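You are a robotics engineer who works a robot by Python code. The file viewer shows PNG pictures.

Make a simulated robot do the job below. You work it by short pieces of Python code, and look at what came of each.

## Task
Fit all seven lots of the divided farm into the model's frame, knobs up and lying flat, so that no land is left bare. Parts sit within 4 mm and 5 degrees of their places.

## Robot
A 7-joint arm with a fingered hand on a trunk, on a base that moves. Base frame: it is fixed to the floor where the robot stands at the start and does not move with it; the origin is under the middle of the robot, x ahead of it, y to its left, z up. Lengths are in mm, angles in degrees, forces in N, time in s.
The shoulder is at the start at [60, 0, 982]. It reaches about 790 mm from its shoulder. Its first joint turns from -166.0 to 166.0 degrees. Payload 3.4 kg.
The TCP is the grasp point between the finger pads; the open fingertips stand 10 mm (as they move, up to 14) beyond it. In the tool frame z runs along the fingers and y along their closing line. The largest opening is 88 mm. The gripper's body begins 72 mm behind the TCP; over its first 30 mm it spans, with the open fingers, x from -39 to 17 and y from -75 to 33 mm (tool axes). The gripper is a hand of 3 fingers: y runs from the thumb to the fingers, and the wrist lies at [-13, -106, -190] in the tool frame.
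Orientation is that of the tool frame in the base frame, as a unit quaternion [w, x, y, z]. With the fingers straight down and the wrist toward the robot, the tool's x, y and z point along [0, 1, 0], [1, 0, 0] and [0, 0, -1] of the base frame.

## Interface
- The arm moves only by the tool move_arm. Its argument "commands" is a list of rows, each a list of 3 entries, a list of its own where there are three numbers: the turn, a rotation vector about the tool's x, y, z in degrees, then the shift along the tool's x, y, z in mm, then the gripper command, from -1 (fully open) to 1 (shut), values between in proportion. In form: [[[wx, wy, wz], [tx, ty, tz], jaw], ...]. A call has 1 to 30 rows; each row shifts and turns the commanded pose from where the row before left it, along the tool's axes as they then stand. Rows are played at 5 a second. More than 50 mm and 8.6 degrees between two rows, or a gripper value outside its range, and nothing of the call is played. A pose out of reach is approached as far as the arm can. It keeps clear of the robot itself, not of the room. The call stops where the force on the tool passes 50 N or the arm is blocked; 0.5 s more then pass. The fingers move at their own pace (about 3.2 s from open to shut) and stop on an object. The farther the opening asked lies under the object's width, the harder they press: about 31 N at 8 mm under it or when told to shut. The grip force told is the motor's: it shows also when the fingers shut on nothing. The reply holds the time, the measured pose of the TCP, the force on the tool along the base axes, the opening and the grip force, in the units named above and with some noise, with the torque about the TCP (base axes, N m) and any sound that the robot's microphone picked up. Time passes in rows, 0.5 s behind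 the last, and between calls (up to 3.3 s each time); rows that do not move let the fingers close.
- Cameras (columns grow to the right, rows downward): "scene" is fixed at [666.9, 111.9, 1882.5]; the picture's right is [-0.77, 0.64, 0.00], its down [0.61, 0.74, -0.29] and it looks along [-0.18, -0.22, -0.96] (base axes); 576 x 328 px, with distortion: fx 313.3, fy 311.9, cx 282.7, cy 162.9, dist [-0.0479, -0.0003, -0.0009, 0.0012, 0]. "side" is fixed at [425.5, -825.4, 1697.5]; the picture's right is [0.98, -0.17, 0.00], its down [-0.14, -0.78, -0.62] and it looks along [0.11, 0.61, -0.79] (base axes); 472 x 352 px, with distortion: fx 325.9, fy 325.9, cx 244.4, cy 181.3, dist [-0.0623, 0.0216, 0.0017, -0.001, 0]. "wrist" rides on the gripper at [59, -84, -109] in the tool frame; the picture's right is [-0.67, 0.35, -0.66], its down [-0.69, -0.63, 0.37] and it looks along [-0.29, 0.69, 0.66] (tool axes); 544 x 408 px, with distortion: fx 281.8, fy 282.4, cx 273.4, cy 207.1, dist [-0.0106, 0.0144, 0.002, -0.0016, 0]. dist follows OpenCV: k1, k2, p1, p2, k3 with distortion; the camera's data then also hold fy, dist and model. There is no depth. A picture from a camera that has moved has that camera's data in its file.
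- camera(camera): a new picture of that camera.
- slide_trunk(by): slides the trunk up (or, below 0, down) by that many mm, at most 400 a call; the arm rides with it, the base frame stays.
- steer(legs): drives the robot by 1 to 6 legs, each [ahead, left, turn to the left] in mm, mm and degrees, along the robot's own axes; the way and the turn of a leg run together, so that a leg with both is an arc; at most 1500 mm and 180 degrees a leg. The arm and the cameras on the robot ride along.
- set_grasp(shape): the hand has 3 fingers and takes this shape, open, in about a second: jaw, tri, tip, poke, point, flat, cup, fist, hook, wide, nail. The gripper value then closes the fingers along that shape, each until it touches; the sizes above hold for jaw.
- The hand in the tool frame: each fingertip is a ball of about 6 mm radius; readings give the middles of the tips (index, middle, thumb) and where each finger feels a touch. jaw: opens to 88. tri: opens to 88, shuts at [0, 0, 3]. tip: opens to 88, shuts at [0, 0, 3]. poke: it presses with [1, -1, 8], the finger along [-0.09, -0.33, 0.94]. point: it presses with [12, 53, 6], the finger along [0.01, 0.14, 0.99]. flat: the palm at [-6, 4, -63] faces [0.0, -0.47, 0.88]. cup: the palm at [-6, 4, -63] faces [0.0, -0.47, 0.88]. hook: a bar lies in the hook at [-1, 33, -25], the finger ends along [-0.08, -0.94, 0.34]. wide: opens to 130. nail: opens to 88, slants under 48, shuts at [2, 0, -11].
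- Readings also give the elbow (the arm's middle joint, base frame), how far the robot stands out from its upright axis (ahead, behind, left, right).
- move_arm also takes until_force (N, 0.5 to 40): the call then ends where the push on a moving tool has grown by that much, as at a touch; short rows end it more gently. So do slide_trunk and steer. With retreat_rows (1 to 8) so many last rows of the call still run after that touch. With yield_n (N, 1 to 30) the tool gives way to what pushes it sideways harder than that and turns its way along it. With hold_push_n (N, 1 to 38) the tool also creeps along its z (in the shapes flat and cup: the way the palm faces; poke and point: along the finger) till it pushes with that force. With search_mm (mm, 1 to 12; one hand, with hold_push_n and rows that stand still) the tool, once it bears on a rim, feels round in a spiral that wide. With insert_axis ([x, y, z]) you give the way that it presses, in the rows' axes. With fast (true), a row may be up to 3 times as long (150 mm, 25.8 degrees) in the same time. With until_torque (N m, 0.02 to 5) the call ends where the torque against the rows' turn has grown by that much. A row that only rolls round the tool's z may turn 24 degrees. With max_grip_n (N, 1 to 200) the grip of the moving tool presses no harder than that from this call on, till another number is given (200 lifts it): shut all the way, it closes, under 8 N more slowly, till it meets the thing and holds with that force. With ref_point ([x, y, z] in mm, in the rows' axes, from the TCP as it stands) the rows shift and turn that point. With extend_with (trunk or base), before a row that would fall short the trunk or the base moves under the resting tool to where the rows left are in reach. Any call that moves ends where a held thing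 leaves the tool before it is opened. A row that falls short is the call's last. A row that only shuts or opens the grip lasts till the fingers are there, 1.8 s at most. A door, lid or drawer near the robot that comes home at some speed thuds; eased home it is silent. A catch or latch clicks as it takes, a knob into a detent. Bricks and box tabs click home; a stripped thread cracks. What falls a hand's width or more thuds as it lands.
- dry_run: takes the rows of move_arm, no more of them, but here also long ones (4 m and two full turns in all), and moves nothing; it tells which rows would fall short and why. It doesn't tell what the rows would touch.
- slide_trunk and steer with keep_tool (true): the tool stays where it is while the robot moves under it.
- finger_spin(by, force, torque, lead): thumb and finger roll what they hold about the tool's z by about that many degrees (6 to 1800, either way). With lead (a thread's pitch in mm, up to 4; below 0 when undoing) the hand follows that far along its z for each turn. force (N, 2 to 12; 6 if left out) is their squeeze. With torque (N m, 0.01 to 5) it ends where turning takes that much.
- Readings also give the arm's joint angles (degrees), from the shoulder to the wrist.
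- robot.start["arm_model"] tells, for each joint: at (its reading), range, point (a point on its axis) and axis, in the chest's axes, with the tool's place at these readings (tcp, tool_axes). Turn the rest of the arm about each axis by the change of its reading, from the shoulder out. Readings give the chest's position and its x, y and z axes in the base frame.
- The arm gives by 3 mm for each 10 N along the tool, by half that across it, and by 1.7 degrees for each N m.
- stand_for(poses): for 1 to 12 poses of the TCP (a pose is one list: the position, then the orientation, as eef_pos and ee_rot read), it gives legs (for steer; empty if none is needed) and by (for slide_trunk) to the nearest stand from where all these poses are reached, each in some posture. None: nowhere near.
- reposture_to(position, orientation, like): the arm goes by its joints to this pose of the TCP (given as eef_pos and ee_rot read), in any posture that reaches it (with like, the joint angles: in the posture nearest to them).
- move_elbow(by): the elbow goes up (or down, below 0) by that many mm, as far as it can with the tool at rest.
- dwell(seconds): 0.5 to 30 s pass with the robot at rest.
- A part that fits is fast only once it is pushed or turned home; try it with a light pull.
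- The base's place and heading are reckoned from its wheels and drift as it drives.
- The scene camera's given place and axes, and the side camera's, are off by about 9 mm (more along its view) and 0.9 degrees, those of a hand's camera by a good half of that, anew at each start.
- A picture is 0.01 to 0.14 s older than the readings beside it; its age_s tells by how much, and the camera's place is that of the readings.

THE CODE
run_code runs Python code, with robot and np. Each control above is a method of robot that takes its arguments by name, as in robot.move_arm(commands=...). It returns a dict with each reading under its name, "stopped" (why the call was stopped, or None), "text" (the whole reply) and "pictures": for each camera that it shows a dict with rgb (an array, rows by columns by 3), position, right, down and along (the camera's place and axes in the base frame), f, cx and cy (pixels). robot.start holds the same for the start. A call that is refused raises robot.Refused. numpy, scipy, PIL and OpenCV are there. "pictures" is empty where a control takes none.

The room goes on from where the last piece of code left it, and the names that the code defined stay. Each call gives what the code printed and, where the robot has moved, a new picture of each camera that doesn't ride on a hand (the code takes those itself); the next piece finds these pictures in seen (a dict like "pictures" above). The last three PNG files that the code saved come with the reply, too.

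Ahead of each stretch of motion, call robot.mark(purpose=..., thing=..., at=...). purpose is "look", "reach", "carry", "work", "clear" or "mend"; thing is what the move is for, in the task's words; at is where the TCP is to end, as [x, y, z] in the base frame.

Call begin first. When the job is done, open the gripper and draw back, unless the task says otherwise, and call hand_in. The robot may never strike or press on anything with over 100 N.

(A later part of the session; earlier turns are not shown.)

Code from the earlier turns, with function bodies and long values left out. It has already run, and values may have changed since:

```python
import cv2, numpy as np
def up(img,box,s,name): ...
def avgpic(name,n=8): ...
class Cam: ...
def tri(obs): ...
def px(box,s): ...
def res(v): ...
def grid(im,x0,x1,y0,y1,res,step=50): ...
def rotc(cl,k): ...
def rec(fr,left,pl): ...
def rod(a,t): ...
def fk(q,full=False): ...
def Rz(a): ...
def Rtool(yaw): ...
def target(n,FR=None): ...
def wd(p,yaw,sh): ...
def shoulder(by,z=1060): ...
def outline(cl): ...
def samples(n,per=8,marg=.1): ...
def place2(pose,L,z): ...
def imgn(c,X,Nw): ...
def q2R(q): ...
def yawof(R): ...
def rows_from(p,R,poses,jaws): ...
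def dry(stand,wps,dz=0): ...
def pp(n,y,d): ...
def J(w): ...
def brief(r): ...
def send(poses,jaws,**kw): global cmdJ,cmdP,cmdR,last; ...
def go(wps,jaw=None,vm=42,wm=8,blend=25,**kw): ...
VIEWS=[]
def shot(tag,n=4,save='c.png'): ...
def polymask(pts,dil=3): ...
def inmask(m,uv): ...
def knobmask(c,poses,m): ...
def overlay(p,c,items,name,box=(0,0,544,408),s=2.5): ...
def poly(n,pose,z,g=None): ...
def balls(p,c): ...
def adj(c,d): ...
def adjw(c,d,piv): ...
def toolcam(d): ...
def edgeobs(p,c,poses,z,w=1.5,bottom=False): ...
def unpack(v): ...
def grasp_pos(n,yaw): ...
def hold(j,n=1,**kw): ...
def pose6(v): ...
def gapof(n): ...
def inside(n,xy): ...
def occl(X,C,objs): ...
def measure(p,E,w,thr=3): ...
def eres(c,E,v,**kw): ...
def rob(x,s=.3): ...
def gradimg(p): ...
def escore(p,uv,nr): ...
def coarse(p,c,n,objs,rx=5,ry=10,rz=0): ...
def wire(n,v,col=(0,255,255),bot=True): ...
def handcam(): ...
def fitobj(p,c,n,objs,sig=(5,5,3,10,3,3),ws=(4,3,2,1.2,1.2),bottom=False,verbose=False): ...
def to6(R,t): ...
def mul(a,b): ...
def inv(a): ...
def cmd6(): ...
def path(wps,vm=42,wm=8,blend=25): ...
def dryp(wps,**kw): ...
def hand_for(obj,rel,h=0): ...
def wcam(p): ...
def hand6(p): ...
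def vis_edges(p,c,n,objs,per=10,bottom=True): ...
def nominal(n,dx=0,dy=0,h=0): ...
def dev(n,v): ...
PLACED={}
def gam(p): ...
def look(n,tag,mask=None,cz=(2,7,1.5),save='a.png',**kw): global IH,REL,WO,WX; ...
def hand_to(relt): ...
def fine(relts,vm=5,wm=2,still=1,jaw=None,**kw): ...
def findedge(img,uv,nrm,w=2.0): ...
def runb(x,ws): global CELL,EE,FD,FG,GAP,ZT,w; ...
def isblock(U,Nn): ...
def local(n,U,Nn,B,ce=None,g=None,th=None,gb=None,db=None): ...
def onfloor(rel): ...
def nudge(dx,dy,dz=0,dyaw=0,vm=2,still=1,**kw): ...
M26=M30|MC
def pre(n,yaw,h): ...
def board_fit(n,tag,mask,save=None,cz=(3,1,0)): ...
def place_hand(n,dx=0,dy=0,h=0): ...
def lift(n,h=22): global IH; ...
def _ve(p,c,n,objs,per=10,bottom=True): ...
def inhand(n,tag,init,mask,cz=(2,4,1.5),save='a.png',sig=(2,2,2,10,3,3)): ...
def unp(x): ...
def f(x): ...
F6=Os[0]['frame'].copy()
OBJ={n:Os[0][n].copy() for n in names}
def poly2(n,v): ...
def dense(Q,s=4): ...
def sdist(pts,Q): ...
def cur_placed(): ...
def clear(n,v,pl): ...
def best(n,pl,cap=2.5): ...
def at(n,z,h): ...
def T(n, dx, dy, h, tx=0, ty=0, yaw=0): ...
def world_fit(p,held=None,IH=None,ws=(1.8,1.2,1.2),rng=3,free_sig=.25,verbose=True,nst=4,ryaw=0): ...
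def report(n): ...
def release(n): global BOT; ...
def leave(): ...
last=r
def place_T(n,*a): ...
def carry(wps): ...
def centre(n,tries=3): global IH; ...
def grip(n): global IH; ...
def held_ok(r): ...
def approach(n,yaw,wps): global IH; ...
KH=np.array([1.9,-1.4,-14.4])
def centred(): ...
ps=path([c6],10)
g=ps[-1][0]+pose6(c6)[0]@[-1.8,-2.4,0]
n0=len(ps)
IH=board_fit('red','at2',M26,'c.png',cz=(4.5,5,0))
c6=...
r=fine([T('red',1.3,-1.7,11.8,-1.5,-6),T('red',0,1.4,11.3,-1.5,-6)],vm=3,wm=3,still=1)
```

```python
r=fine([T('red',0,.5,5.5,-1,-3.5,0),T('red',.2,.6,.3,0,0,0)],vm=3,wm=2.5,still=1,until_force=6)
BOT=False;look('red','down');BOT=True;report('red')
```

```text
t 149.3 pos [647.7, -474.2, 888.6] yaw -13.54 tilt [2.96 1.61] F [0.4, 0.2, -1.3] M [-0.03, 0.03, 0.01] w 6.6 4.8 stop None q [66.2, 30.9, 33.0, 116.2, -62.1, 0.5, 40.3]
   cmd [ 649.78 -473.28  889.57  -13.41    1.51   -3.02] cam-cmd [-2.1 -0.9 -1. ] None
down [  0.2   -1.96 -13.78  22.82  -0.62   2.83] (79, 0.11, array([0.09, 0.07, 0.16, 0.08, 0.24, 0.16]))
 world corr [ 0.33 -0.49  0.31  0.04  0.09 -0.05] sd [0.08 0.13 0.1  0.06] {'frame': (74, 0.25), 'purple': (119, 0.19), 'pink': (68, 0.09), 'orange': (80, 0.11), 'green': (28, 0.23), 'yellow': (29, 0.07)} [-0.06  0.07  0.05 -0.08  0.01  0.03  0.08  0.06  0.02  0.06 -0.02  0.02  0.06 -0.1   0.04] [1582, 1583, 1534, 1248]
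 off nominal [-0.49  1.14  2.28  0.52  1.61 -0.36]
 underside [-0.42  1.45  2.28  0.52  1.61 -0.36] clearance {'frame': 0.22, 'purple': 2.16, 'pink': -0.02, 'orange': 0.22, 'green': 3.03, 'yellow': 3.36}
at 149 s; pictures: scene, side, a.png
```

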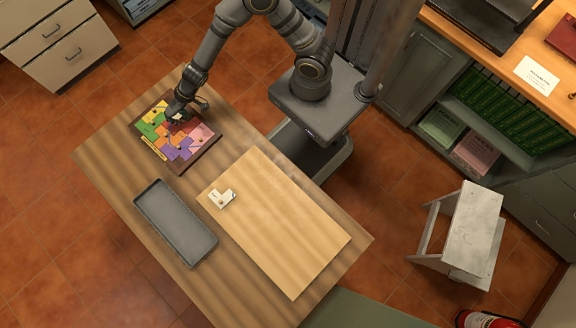

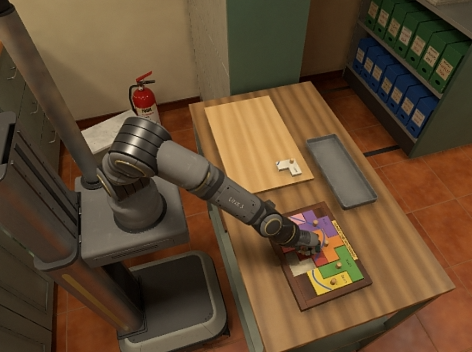

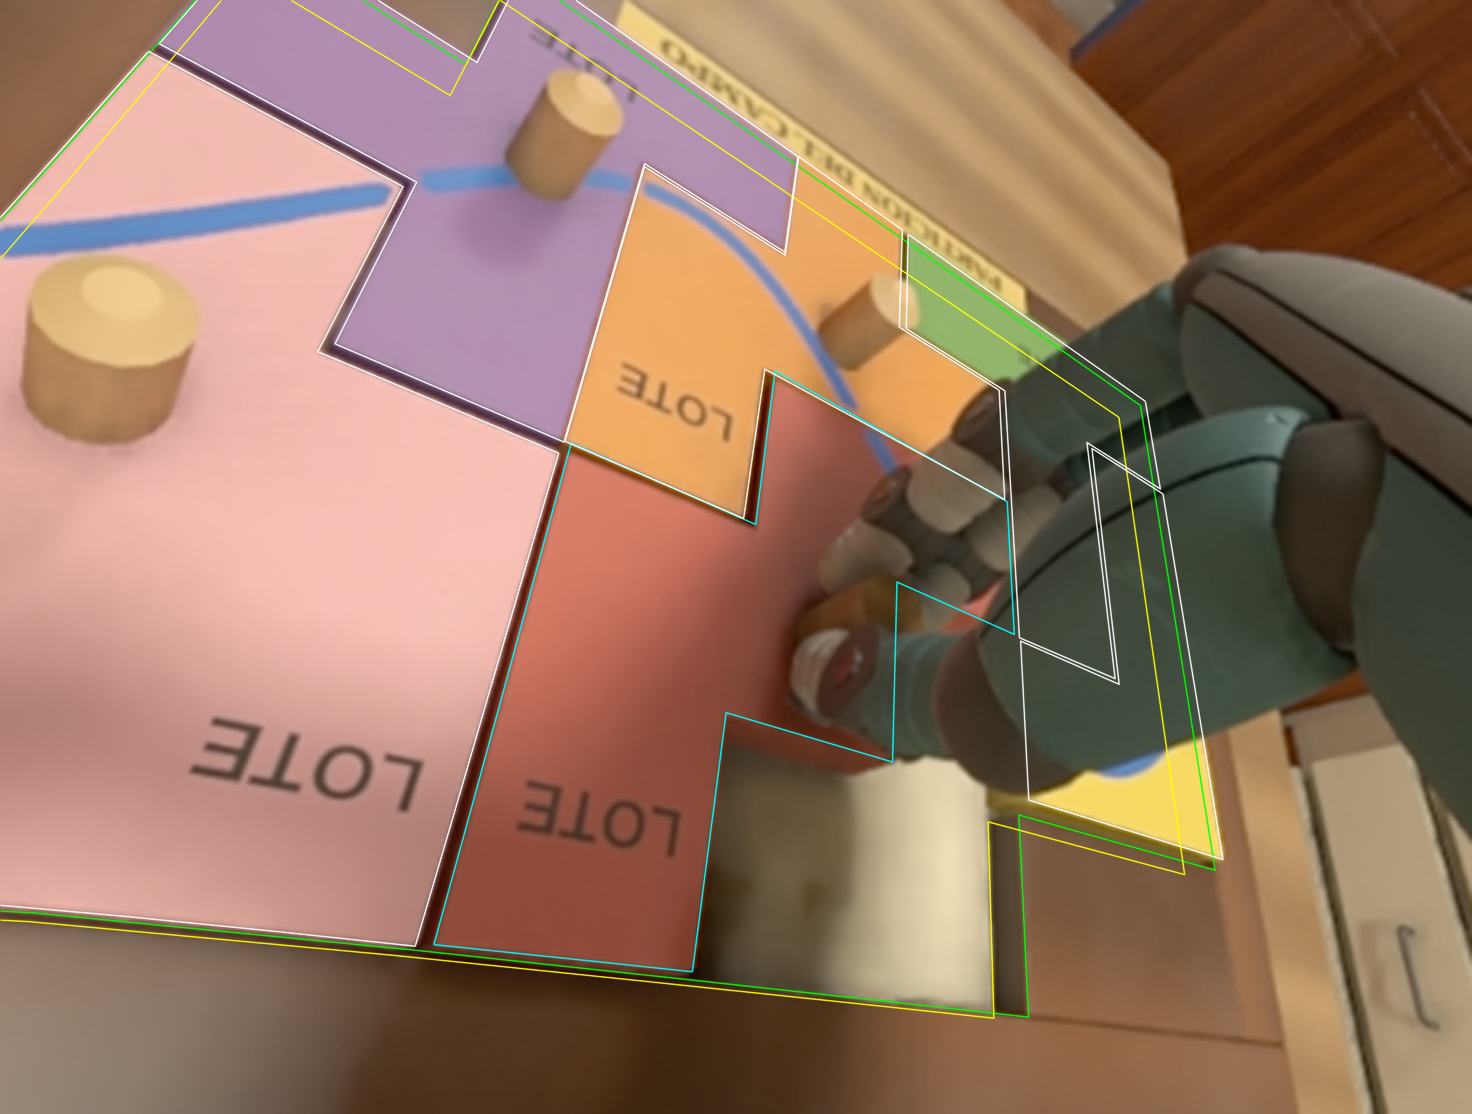

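```python
r=nudge(1.8,-.3,-2.0,still=1)
BOT=False;look('red','down2');BOT=True;report('red')
d=dev('red',REL)
if d[2]<1.2 and d[0]>.3:
    release('red')
    t=mul(F6,nominal('white'));print(t)
    for y in (60,70,80,90,100):
        wps=[leave(),pre('white',y,55),pre('white',y,22)];yp=y+t[3]-OBJ['white'][3]
        print(y,yp);dryp(wps+[pre('white',y,0),pre('white',y,55),(t[0],t[1],940,yp),(t[0],t[1],895,yp,6,-6),(t[0],t[1],885,yp)])
```

```text
t 150.4 pos [650.2, -473.3, 886.6] yaw -13.54 tilt [3.19 1.5 ] F [0.0, 0.6, 1.6] M [0.01, 0.0, 0.04] w 3.6 3.6 stop None q [64.5, 31.1, 31.4, 115.8, -61.8, 0.0, 40.5]
   meas-cmd [-1.4 -0.  -1. ] None
down2 [  0.17  -3.52 -14.11  22.15  -1.21   2.08] (78, 0.11, array([0.1 , 0.07, 0.17, 0.08, 0.24, 0.16]))
 world corr [ 0.62 -0.36  0.79  0.1  -0.01 -0.  ] sd [0.07 0.12 0.1  0.06] {'frame': (85, 0.35), 'purple': (118, 0.26), 'pink': (68, 0.08), 'orange': (70, 0.11), 'green': (26, 0.12), 'yellow': (32, 0.08)} [-0.    0.06  0.01  0.03  0.03  0.02  0.05  0.08  0.01  0.05  0.03  0.05  0.15 -0.11  0.01] [1521, 1502, 1390, 1347]
 off nominal [ 1.23 -0.03  0.1  -0.16  0.75 -0.87]
 underside [ 1.39  0.11  0.1  -0.16  0.75 -0.87] clearance {'frame': 2.54, 'purple': 1.21, 'pink': 1.36, 'orange': -0.07, 'green': 1.19, 'yellow': 2.29}
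t 151.8 pos [650.5, -472.2, 886.2] yaw -13.54 tilt [3.19 1.5 ] F [-0.7, -0.5, 0.3] M [-0.04, -0.01, -0.01] w 23.6 0.1 stop None q [64.4, 31.1, 31.2, 115.8, -61.8, -0.1, 40.5]
released [ -0.12  -3.56 -13.56  22.16  -1.05   2.18] (66, 0.08, array([0.1 , 0.07, 0.17, 0.09, 0.26, 0.18]))
 world corr [ 0.54 -0.27  0.84  0.06 -0.01  0.  ] sd [0.08 0.12 0.1  0.06] {'frame': (67, 0.2), 'purple': (117, 0.27), 'pink': (69, 0.09), 'orange': (68, 0.09), 'green': (21, 0.1), 'yellow': (24, 0.11)} [-0.02  0.05  0.05 -0.01 -0.02  0.05  0.07  0.07  0.02  0.05  0.   -0.01  0.25 -0.11  0.03] [1462, 1445, 1464, 1253]
 off nominal [ 1.2  -0.15  0.02 -0.12  0.97 -0.82]
 world corr [ 1.98 -0.51  0.17 -0.14  0.01 -0.07] sd [0.07 0.13 0.12 0.06] {'frame': (72, 0.08), 'purple': (91, 0.08), 'pink': (59, 0.15), 'orange': (85, 0.11), 'green': (20, 0.07), 'yellow': (24, 0.05), 'red': (58, 0.11)} [-0.99  0.67  0.21 -1.19  0.65  0.47 -0.38  0.84  0.2  -0.07  0.29  0.36 -0.34 -0.39  0.3  -0.32  0.26 -0.12] [1772, 1794, 1550, 1768]
purple [-0.69  0.8   0.    0.15 -0.    0.  ]
pink [-2.06  1.17  0.    0.41  0.   -0.  ]
orange [-0.06  1.85  0.    0.11 -0.    0.  ]
green [ 0.31  0.13  0.    0.55 -0.    0.  ]
yellow [ 0.01 -1.08 -0.   -0.09  0.   -0.  ]
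red [ 0.89  0.09 -0.   -0.24 -0.    0.  ]
[ 622.49031505 -514.76109015  871.80122082 -171.10328286    0.            0.        ]
60 -117.42896278067907
19 every row is in reach
70 -107.42896278067907
20 every row is in reach
80 -97.42896278067907
20 every row is in reach
90 -87.42896278067907
21 every row is in reach
100 -77.42896278067907
22 every row is in reach
at 152 s; pictures: scene, side, a.png
```

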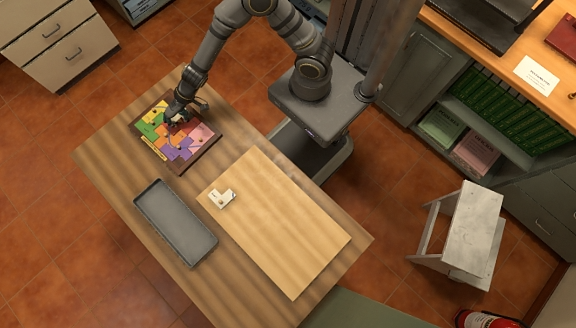

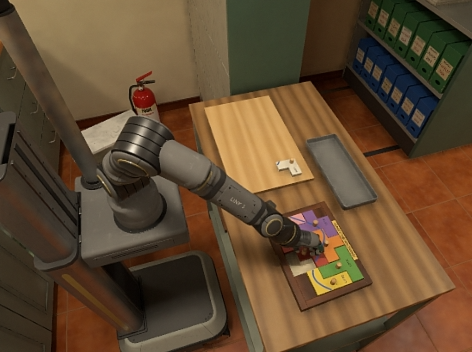

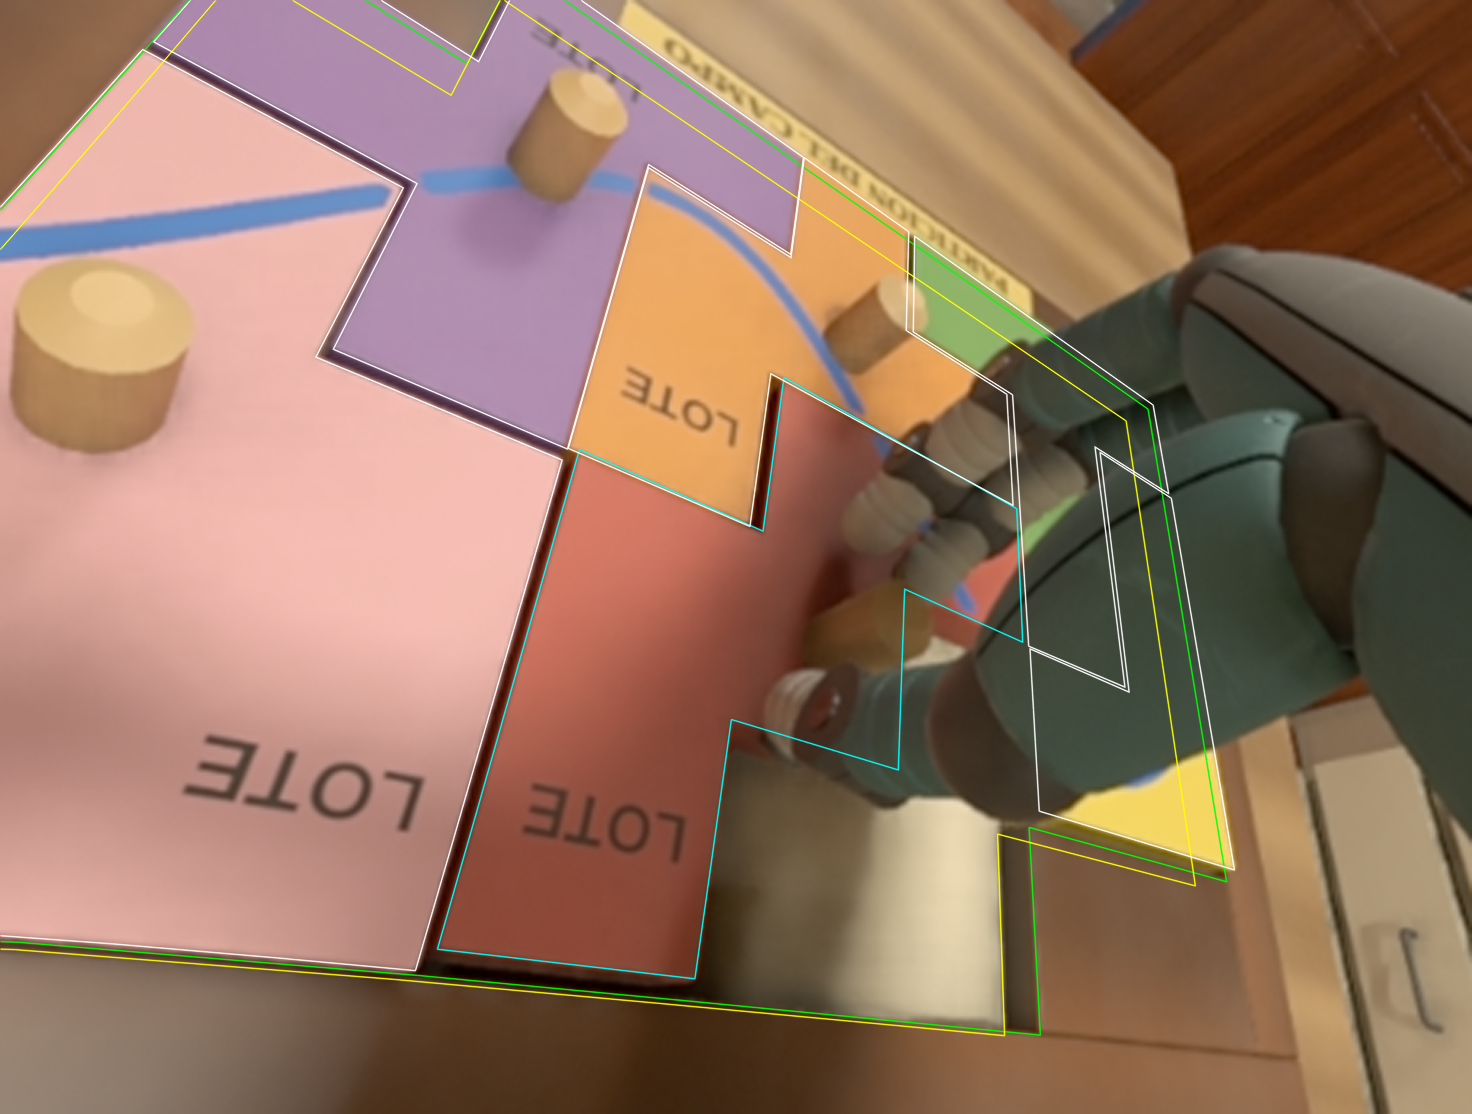

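```python
PLACED['red']=nominal('red',1.2,-.1)+[0,0,0,-.15,0,0]
wps=[leave(),pre('white',85,55),pre('white',85,20)]
if dryp(wps+[pre('white',85,0)],blend=30) and approach('white',85,wps) and centre('white') and grip('white'):print('ok')
```

```text
17 every row is in reach
t 155.6 pos [703.3, -157.5, 908.5] yaw 84.84 tilt [0.24 0.22] F [-0.4, -0.8, -0.8] M [0.01, 0.0, 0.02] w 26.9 0.1 stop None q [46.8, 81.7, 83.9, 78.2, -50.3, 62.2, -56.4]
pre_white exp [  3.89  -1.49 -31.91 -78.6 ] got [  4.74  -0.4  -33.47 -78.64   0.1    0.23] (63, 0.05, array([0.08, 0.08, 0.15, 0.12, 0.17, 0.16]))
t 156.8 pos [702.3, -152.9, 888.1] yaw 84.84 tilt [0.24 0.33] F [0.5, 0.4, -0.5] M [-0.01, -0.02, -0.05] w 26.9 0.0 stop None q [46.3, 83.2, 82.1, 78.6, -51.0, 60.0, -56.9]
at_white exp [  0.24  -2.57 -11.9  -78.57] got [  1.2   -1.6  -13.68 -78.62   0.03   0.29] (61, 0.06, array([0.08, 0.07, 0.13, 0.11, 0.16, 0.15]))
t 158.4 pos [702.3, -153.0, 888.0] yaw 84.84 tilt [0.24 0.33] F [0.9, -0.5, 0.3] M [0.0, -0.02, -0.02] w 6.7 3.2 stop None q [46.4, 83.2, 82.1, 78.7, -51.0, 59.9, -56.9]
grip_white [  2.65  -2.05 -13.09 -77.62   0.06   0.17] (65, 0.04, array([0.08, 0.08, 0.12, 0.13, 0.22, 0.23]))
[[5.0, 10.4, 2.8], [-9.1, 7.9, 3.1], [0.5, -9.4, 2.9]] [[1.6, 6.3, 3.0], [-6.0, 5.7, 3.6], [-0.7, -5.2, 3.5]]
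ok
at 158 s; pictures: scene, side, c.png, b.png
```

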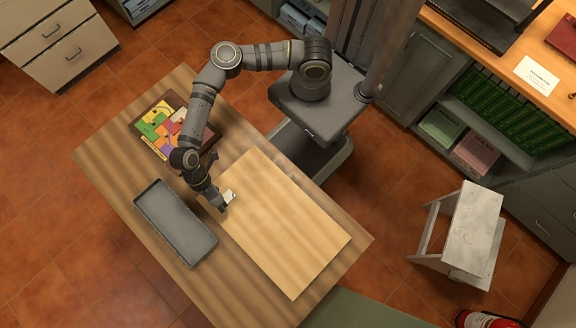

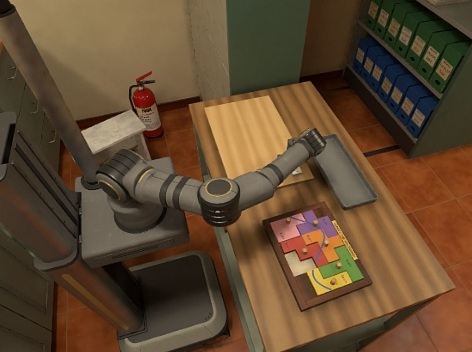

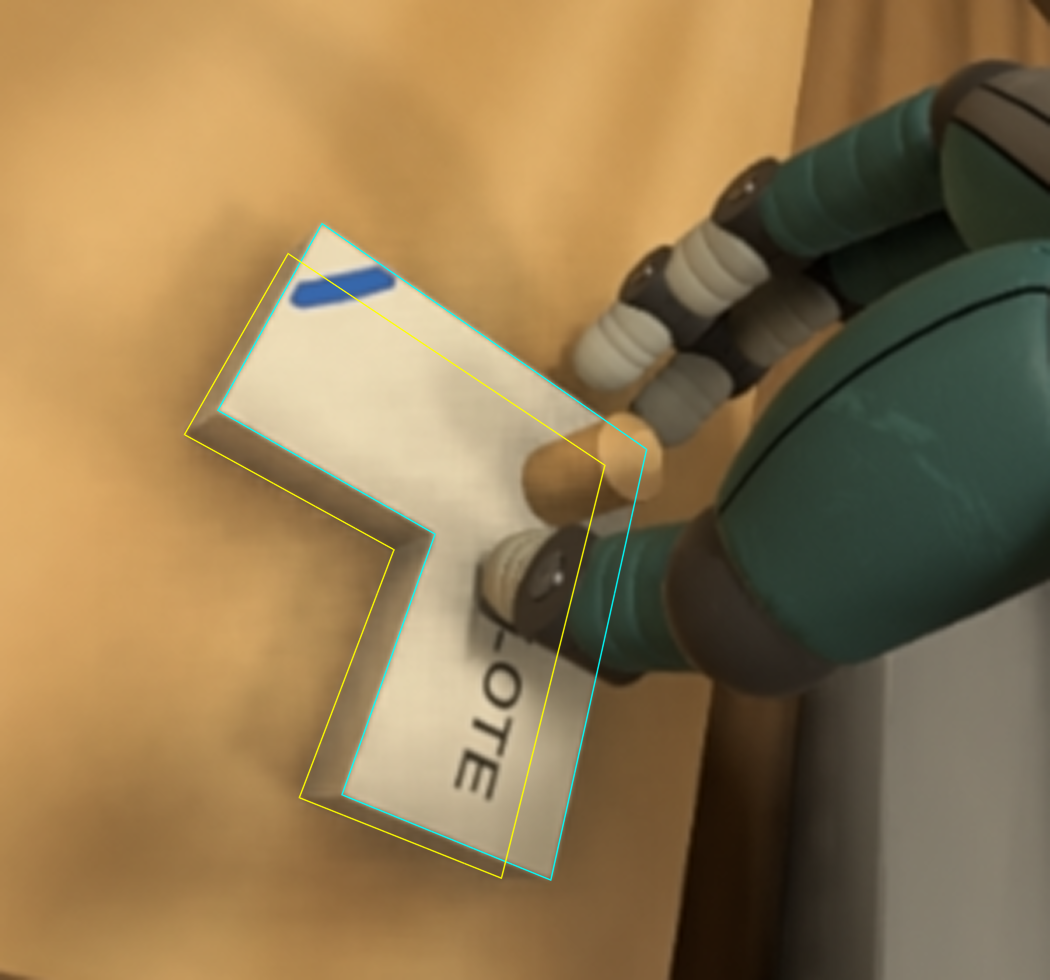

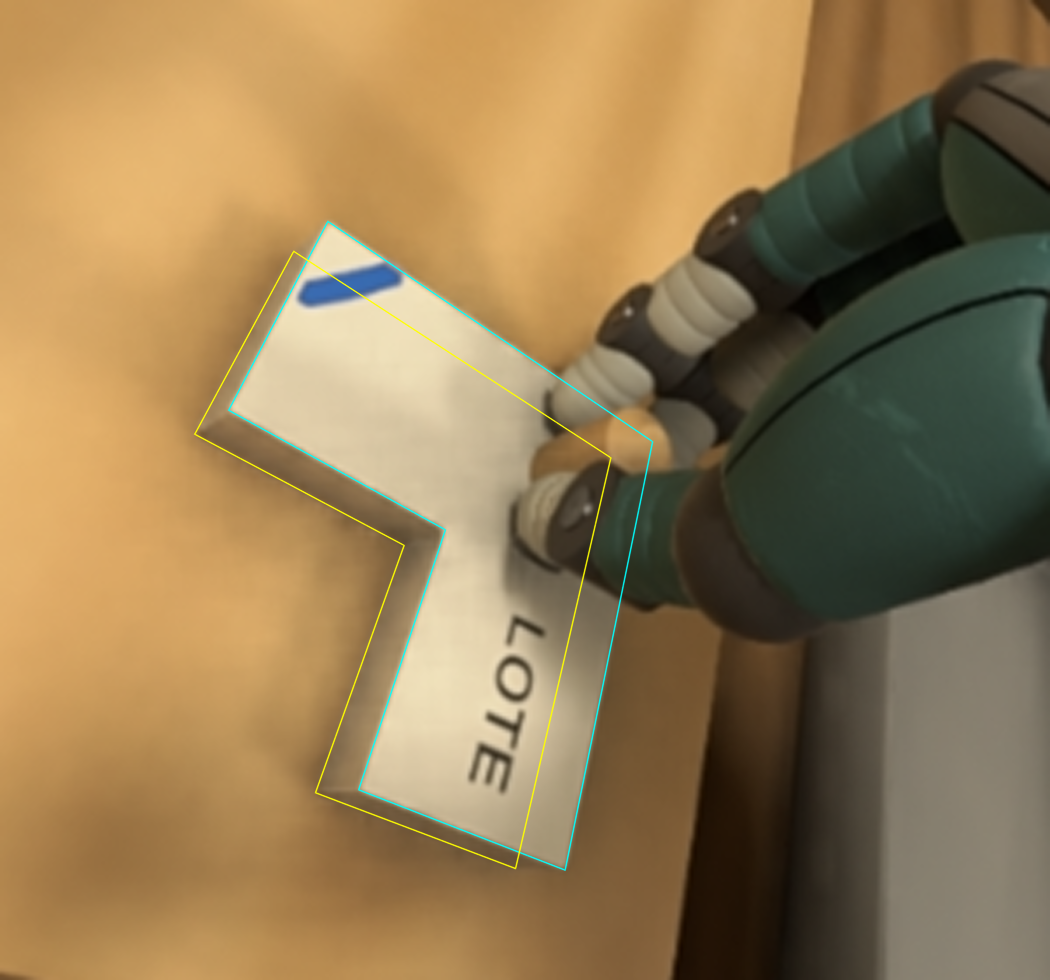

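```python
r=lift('white',25);print(r['fingertips'])
if held_ok(r):
    H=place_T('white',1.5,1,18,4,-4);c6=cmd6();print(H.round(1))
    wps=[np.r_[c6[:2],944,c6[3]-4,0,0],np.r_[H[:2],942,H[3:]],H]
    if dryp(wps+[place_T('white',0,0,8,5,-5),place_T('white',0,0,0)],vm=32,wm=7,blend=20) and carry(wps):
        look('white','hover');report('white');Z=best('white',cur_placed())
```

```text
t 159.8 pos [702.7, -152.3, 913.2] yaw 84.84 tilt [0.24 0.33] F [0.2, 0.2, -0.3] M [0.01, -0.03, 0.02] w 8.0 3.6 stop None q [46.4, 80.6, 83.6, 78.5, -49.3, 61.8, -55.9]
lift_white [  2.37  -1.96 -12.86 -77.58  -0.58   1.75] (105, 0.08, array([0.06, 0.05, 0.12, 0.1 , 0.18, 0.18]))
[[6.9, 8.6, 3.7], [-9.1, 7.9, 3.1], [0.9, -10.6, 1.5]]
[ 624.4 -512.8  902.8  -93.6    2.8   -3.8]
15 every row is in reach
t 166.3 pos [622.9, -511.8, 900.4] yaw -93.57 tilt [4.09 2.73] F [-0.1, -1.2, -0.2] M [-0.02, -0.01, 0.01] w 7.0 3.7 stop None q [46.5, 32.8, 25.2, 104.5, -63.6, 51.8, 119.8]
meas-cmd [-1.5  1.  -2.4]
hover [  2.38  -2.33 -12.87 -77.93  -1.68  -0.12] (104, 0.13, array([0.06, 0.06, 0.13, 0.1 , 0.21, 0.2 ]))
 world corr [ 1.27 -1.97 -0.23  0.03 -0.27  0.04] sd [0.19 0.13 0.16 0.08] {'frame': (19, 0.68), 'orange': (56, 0.08), 'green': (85, 0.16), 'yellow': (65, 0.06), 'red': (76, 0.21)} [ 0.    0.    0.   -0.    0.   -0.   -0.05  0.11 -0.07  0.12 -0.08 -0.11 -0.12  0.13 -0.04  0.08 -0.15 -0.06] [1215, 1230, 1065, 1153]
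 off nominal [ 1.71  0.36 15.21 -0.42  2.28 -2.94]
 underside [ 2.27  0.8  15.24 -0.42  2.28 -2.94] clearance {'frame': 2.29, 'green': 1.74, 'yellow': 1.86, 'red': -0.2}
 best [ 0.29 -0.25 -0.09] {'frame': 1.31, 'green': 1.6, 'yellow': 0.93, 'red': 1.05}
at 166 s; pictures: scene, side, a.png
```

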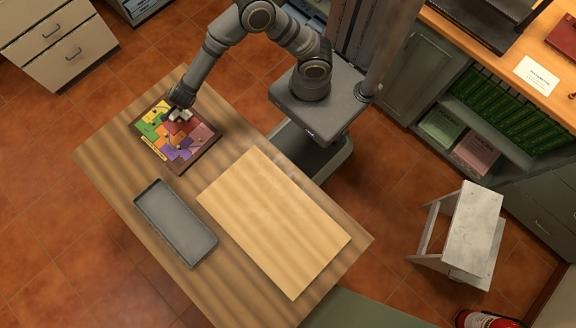

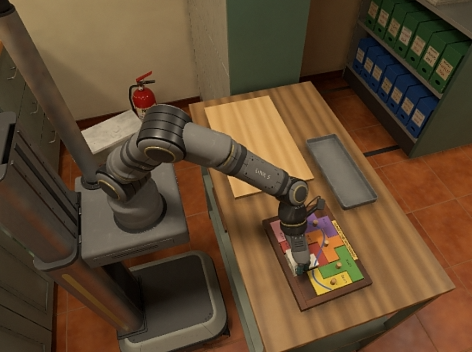

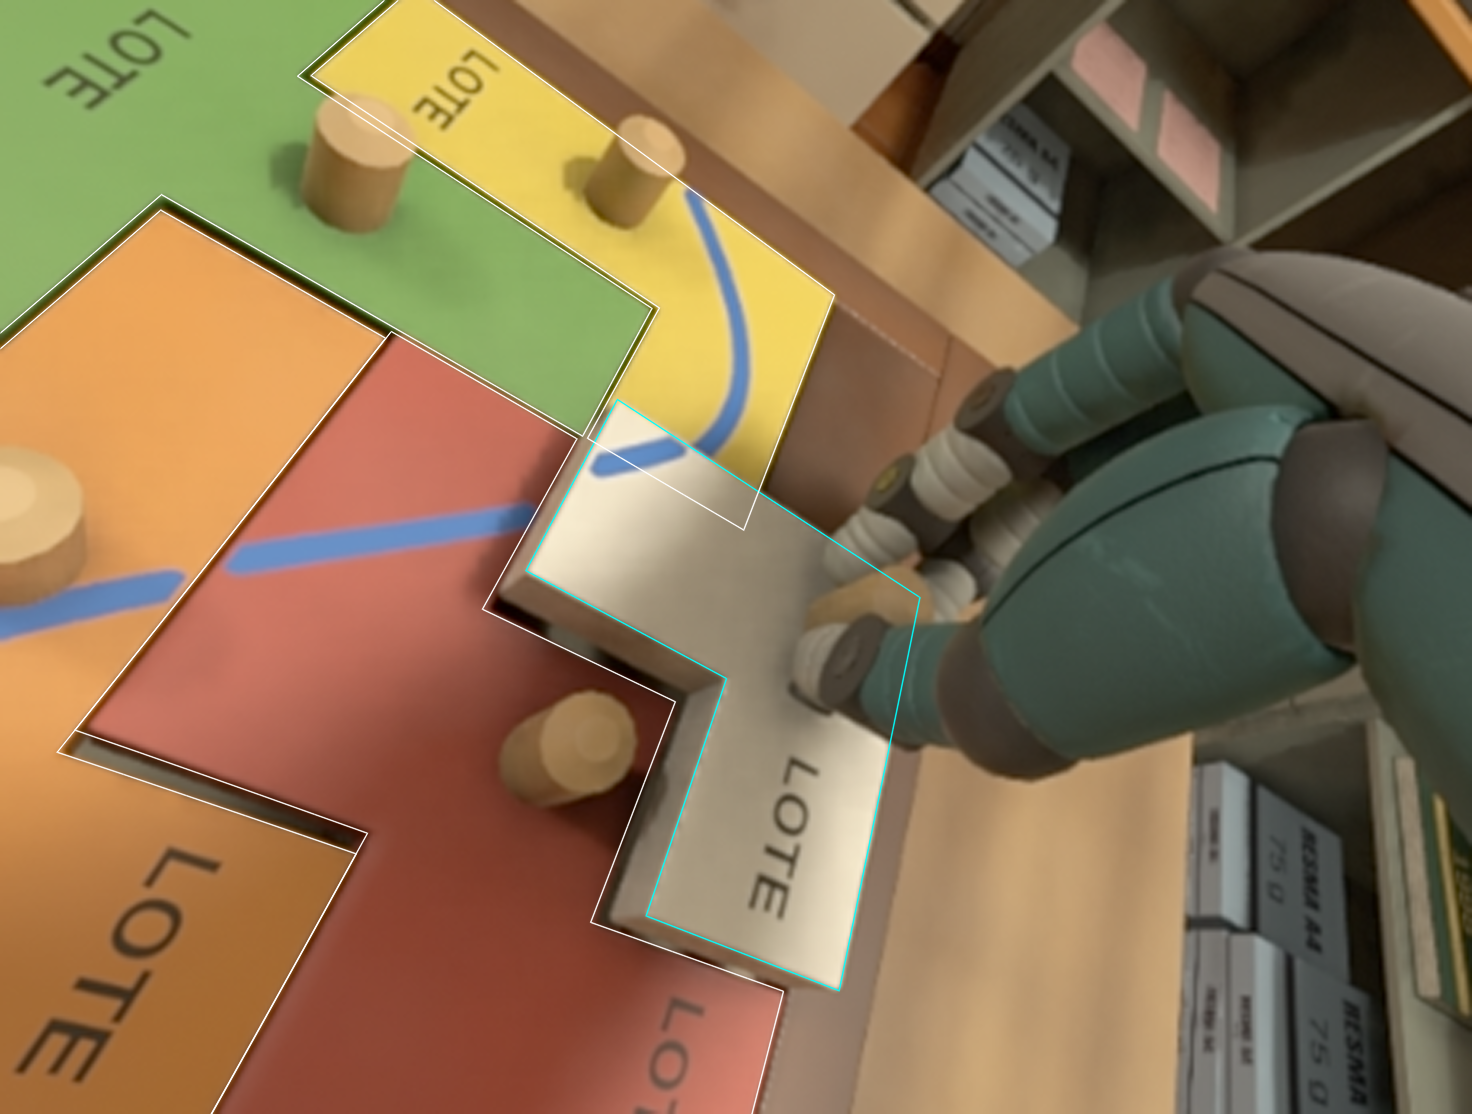

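```python
PLACED.update(cur_placed())
r=fine([T('white',1.8,1.6,12,5,-3),T('white',1.6,1.4,9,7,-3),T('white',.5,-.6,8.6,7,-3)],vm=3,wm=3,still=1)
look('white','corner');report('white')
```

```text
t 167.5 pos [622.0, -516.8, 892.6] yaw -93.14 tilt [3.3  7.22] F [0.2, 0.7, 0.0] M [-0.02, 0.0, 0.01] w 7.0 3.8 stop None q [49.8, 34.2, 26.5, 102.3, -59.0, 50.4, 113.3]
   cmd [ 623.1  -516.41  896.18  -93.26    7.47   -3.14] cam-cmd [-1.1 -0.4 -3.6] None
corner [  2.37  -2.09 -12.84 -77.27   0.31  -0.26] (104, 0.12, array([0.06, 0.06, 0.13, 0.1 , 0.2 , 0.19]))
 world corr [ 2.14 -2.28  1.27  0.03 -0.1   0.05] sd [0.19 0.14 0.18 0.09] {'frame': (17, 1.1), 'orange': (55, 0.07), 'green': (76, 0.1), 'yellow': (66, 0.04), 'red': (73, 0.13)} [ 0.   -0.    0.   -0.   -0.   -0.   -0.09  0.04  0.04 -0.06  0.01 -0.01 -0.13  0.01  0.07 -0.09 -0.1   0.06] [1209, 1217, 1216, 837]
 off nominal [ 1.02 -1.8   9.25  0.47  6.47 -4.83]
 underside [ 1.94 -0.56  9.36  0.47  6.47 -4.83] clearance {'frame': 1.07, 'green': 1.03, 'yellow': 0.86, 'red': 0.12}
at 168 s; pictures: scene, side, a.png
```

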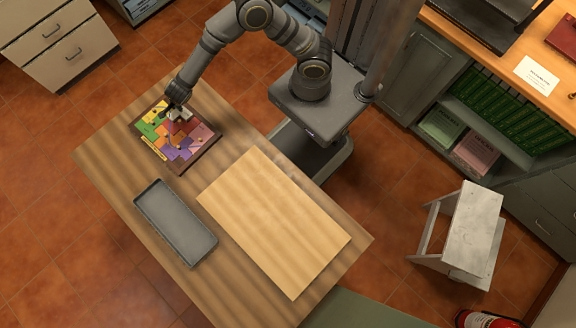

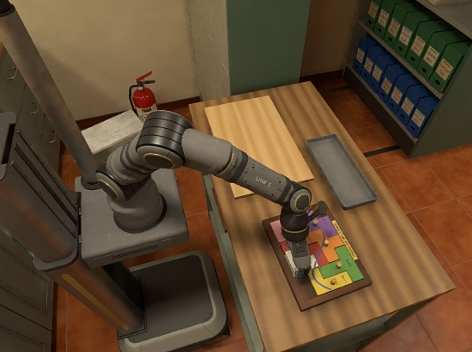

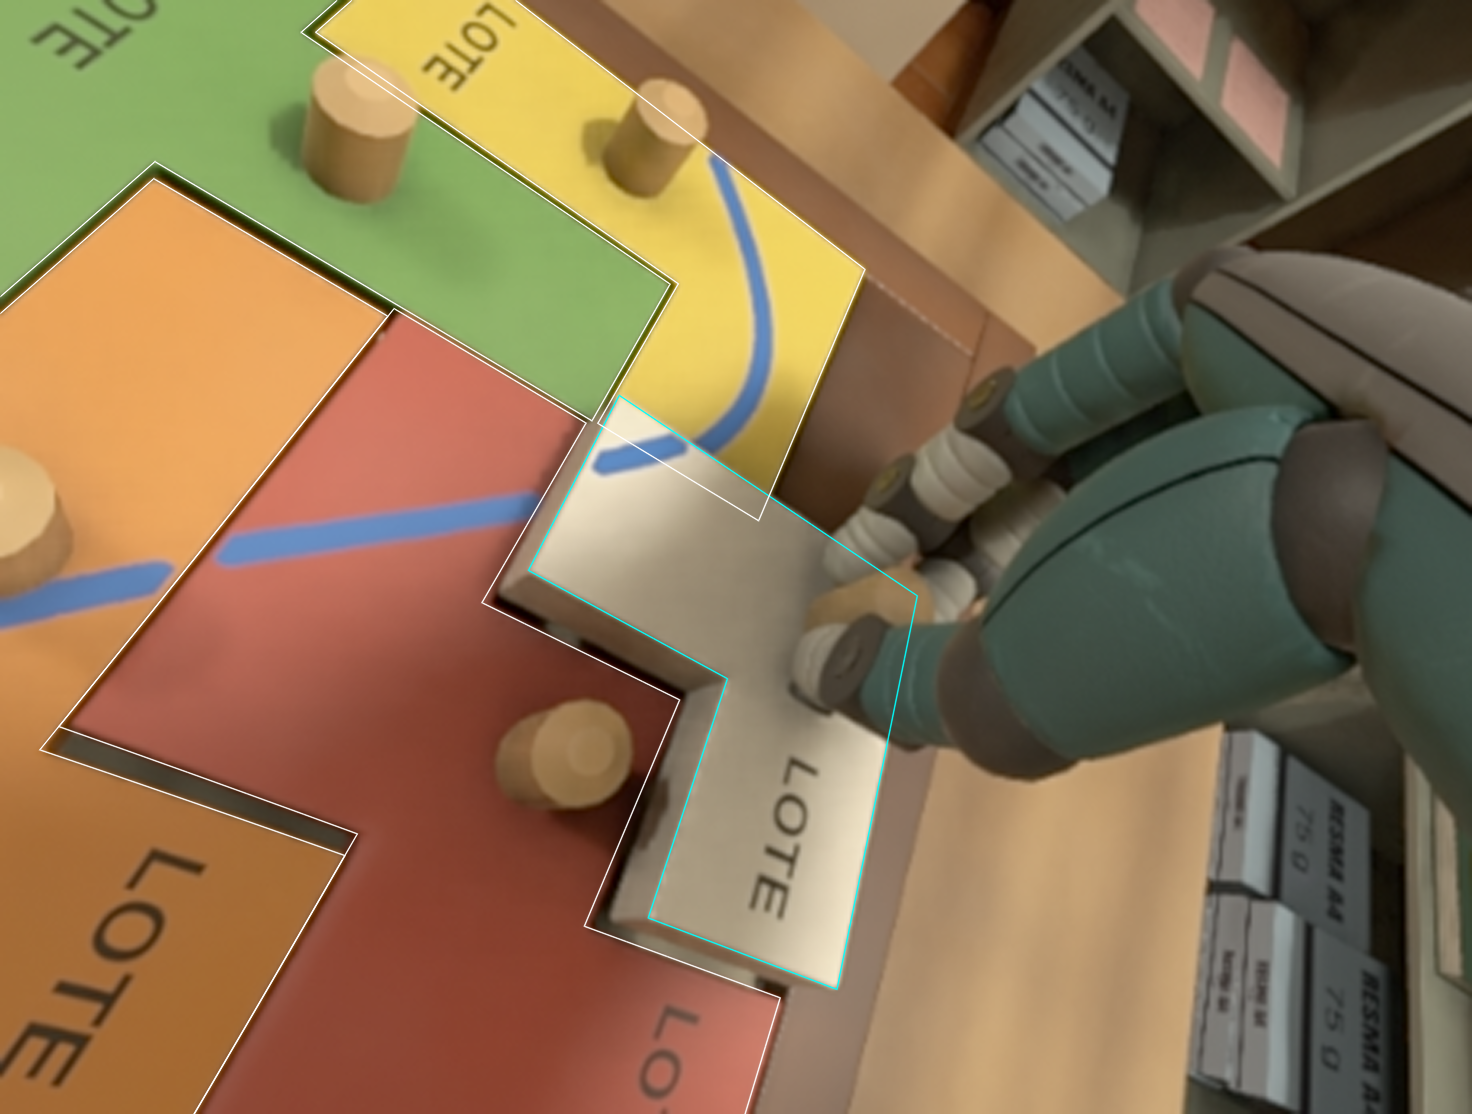

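```python
r=fine([T('white',.1,-.5,9,6,-4,0),T('white',.1,-.5,4.5,3,-2,0),T('white',.2,-.4,-.2,0,0,0)],vm=2.5,wm=2.5,still=1,until_force=6)
BOT=False;look('white','down');BOT=True;report('white')
```

```text
t 169.3 pos [622.1, -513.1, 885.3] yaw -93.90 tilt [-0.33  0.36] F [0.3, -0.2, 1.4] M [-0.03, 0.0, 0.0] w 7.0 2.8 stop None q [44.1, 37.6, 24.7, 101.2, -66.2, 56.9, 120.6]
   cmd [ 622.89 -513.54  886.43  -93.73    0.33    0.62] cam-cmd [-0.8  0.4 -1.1] None
down [  2.55  -2.31 -12.77 -77.54   0.33  -0.09] (64, 0.09, array([0.08, 0.09, 0.13, 0.14, 0.24, 0.26]))
 world corr [ 2.01 -1.49  1.    0.05 -0.1  -0.06] sd [0.18 0.13 0.15 0.09] {'frame': (3, 0.39), 'orange': (38, 0.07), 'green': (62, 0.1), 'yellow': (87, 0.07), 'red': (70, 0.2)} [ 0.   -0.   -0.    0.   -0.   -0.   -0.01  0.1  -0.06 -0.05  0.11 -0.02 -0.12 -0.27  0.39  0.02  0.02 -0.08] [1123, 1118, 1111, 951]
 off nominal [-0.07 -0.74 -0.12 -0.35  0.36 -0.1 ]
 underside [-0.06 -0.67 -0.12 -0.35  0.36 -0.1 ] clearance {'frame': 0.83, 'green': 1.63, 'yellow': 0.86, 'red': 1.64}
at 169 s; pictures: scene, side, a.png
```

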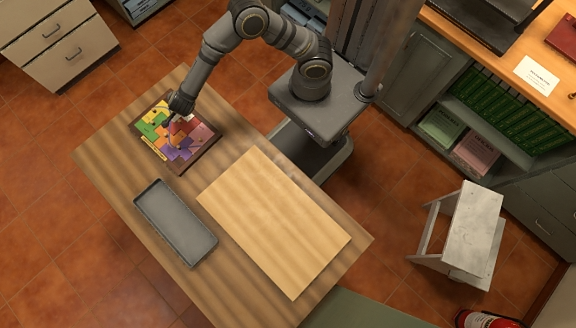

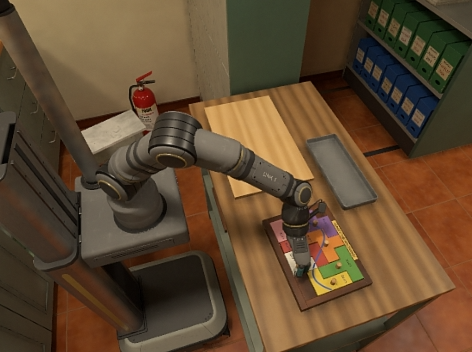

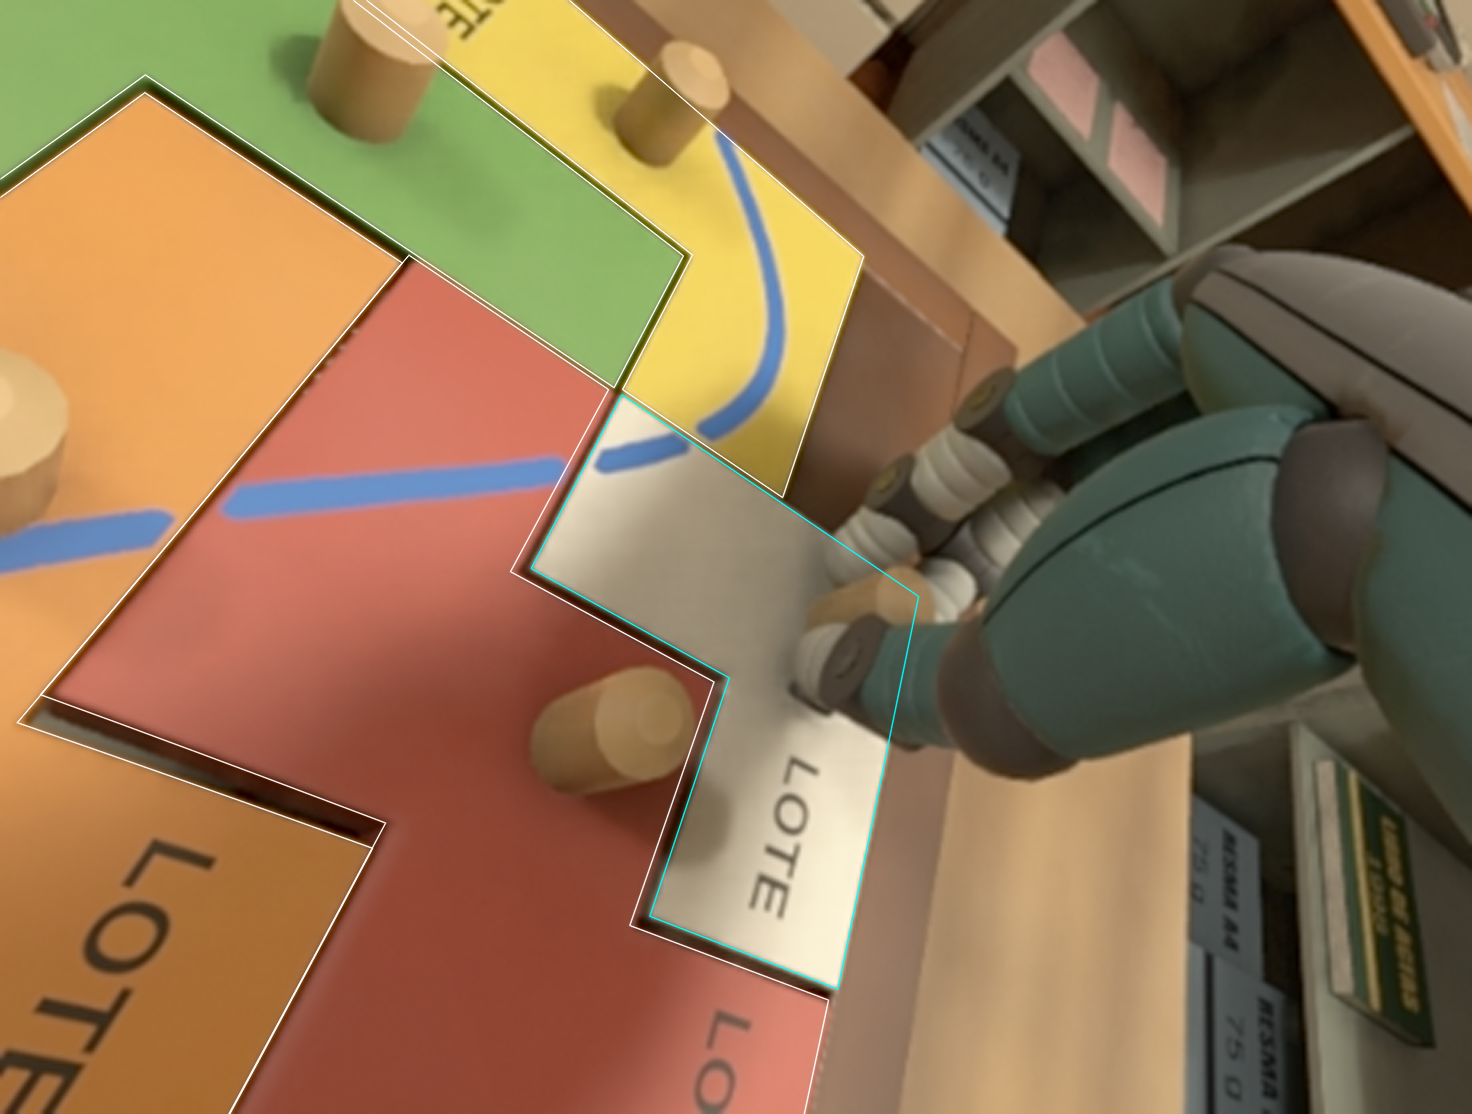

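```python
print(cmd6())
print(last['text'] if isinstance(last, dict) and 'text' in last else last)
```

```text
[ 622.89089614 -513.54255452  886.43208571  -93.7343675     0.33083531    0.62097668]
time: 169.3
eef_pos: [622.1, -513.1, 885.3]
ee_rot: [-0.003, 0.999, -0.034, -0.003]
contact_force: [0.3, -0.2, 1.4]
moment: [-0.03, 0.0, 0.0]
width: 7.0
gripper_force: 2.8
shape: jaw
fingertips: [[4.8, 9.4, 4.2], [-9.1, 7.9, 3.1], [-0.3, -10.8, 2.7]]
touch: [[1.9, 6.0, 3.0], [-6.4, 5.5, 2.9], [-1.8, -4.9, 2.9]]
joint angles: [44.1, 37.6, 24.7, 101.2, -66.2, 56.9, 120.6]
elbow: [374.2, -387.1, 1265.3]
joints allow a turn about the tool's z of: [100.0, -60.0]
trunk travel left (down, up): [-554.0, 36.0]
robot x, y, heading: [161.7, -291.9, 6.6]
stands out: [530.0, 264.0, 278.0, 315.0]
chest position: [158.5, -291.1, 1081.4]
chest axes: [[0.9933, 0.1155, 0.0003], [-0.1155, 0.9933, -0.0001], [-0.0003, 0.0001, 1.0]]
at 169 s; pictures: none, as the robot has not moved
```

```python
release('white')
c6=cmd6()
wps=[leave(), (585,-465,1040,-80,0,0)]
dryp(wps)
```

```text
t 170.7 pos [622.3, -513.4, 884.4] yaw -93.90 tilt [-0.33  0.36] F [-0.4, 0.4, 0.1] M [0.0, 0.03, 0.0] w 26.3 0.1 stop None q [44.0, 37.7, 24.7, 101.2, -66.2, 56.9, 120.7]
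released [  2.38  -2.31 -11.82 -77.33   0.53  -0.09] (60, 0.07, array([0.08, 0.09, 0.13, 0.15, 0.28, 0.26]))
 world corr [ 1.04 -1.99 -0.03  0.22  0.02 -0.08] sd [0.18 0.11 0.14 0.09] {'frame': (12, 0.63), 'orange': (27, 0.07), 'green': (63, 0.12), 'yellow': (83, 0.07), 'red': (82, 0.15)} [ 0.   -0.   -0.   -0.    0.    0.    0.02  0.11 -0.07 -0.62  0.1  -0.08  0.55 -0.25  0.33 -0.03  0.03 -0.31] [1111, 1112, 1142, 1077]
 off nominal [ 0.83 -0.15  0.29 -0.19  0.28 -0.07]
 world corr [ 0.89 -1.9   0.1   0.17 -0.02 -0.05] sd [0.3  0.16 0.12 0.14] {'frame': (13, 1.12), 'orange': (27, 0.07), 'green': (63, 0.09), 'yellow': (88, 0.07), 'red': (82, 0.21), 'white': (54, 0.11)} [ 0.   -0.    0.    0.    0.    0.   -0.08  0.13  0.01 -0.73  0.13 -0.02  0.59 -0.26  0.49 -0.16 -0.02 -0.29 -0.03 -0.05  0.1 ] [1338, 1374, 1420, 1247]
purple [ 0.31  0.13  0.   -0.06  0.    0.  ]
pink [-0.86  0.53  0.   -0.05  0.    0.  ]
orange [ 0.18  1.25 -0.   -0.14  0.    0.  ]
green [-0.23 -0.12  0.    0.06  0.    0.  ]
yellow [ 0.82 -0.81  0.    0.07  0.    0.  ]
red [ 1.12 -0.26 -0.   -0.5   0.    0.  ]
white [ 0.6  -0.38  0.   -0.09  0.    0.  ]
7 every row is in reach
at 171 s; pictures: scene, side, a.png
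```

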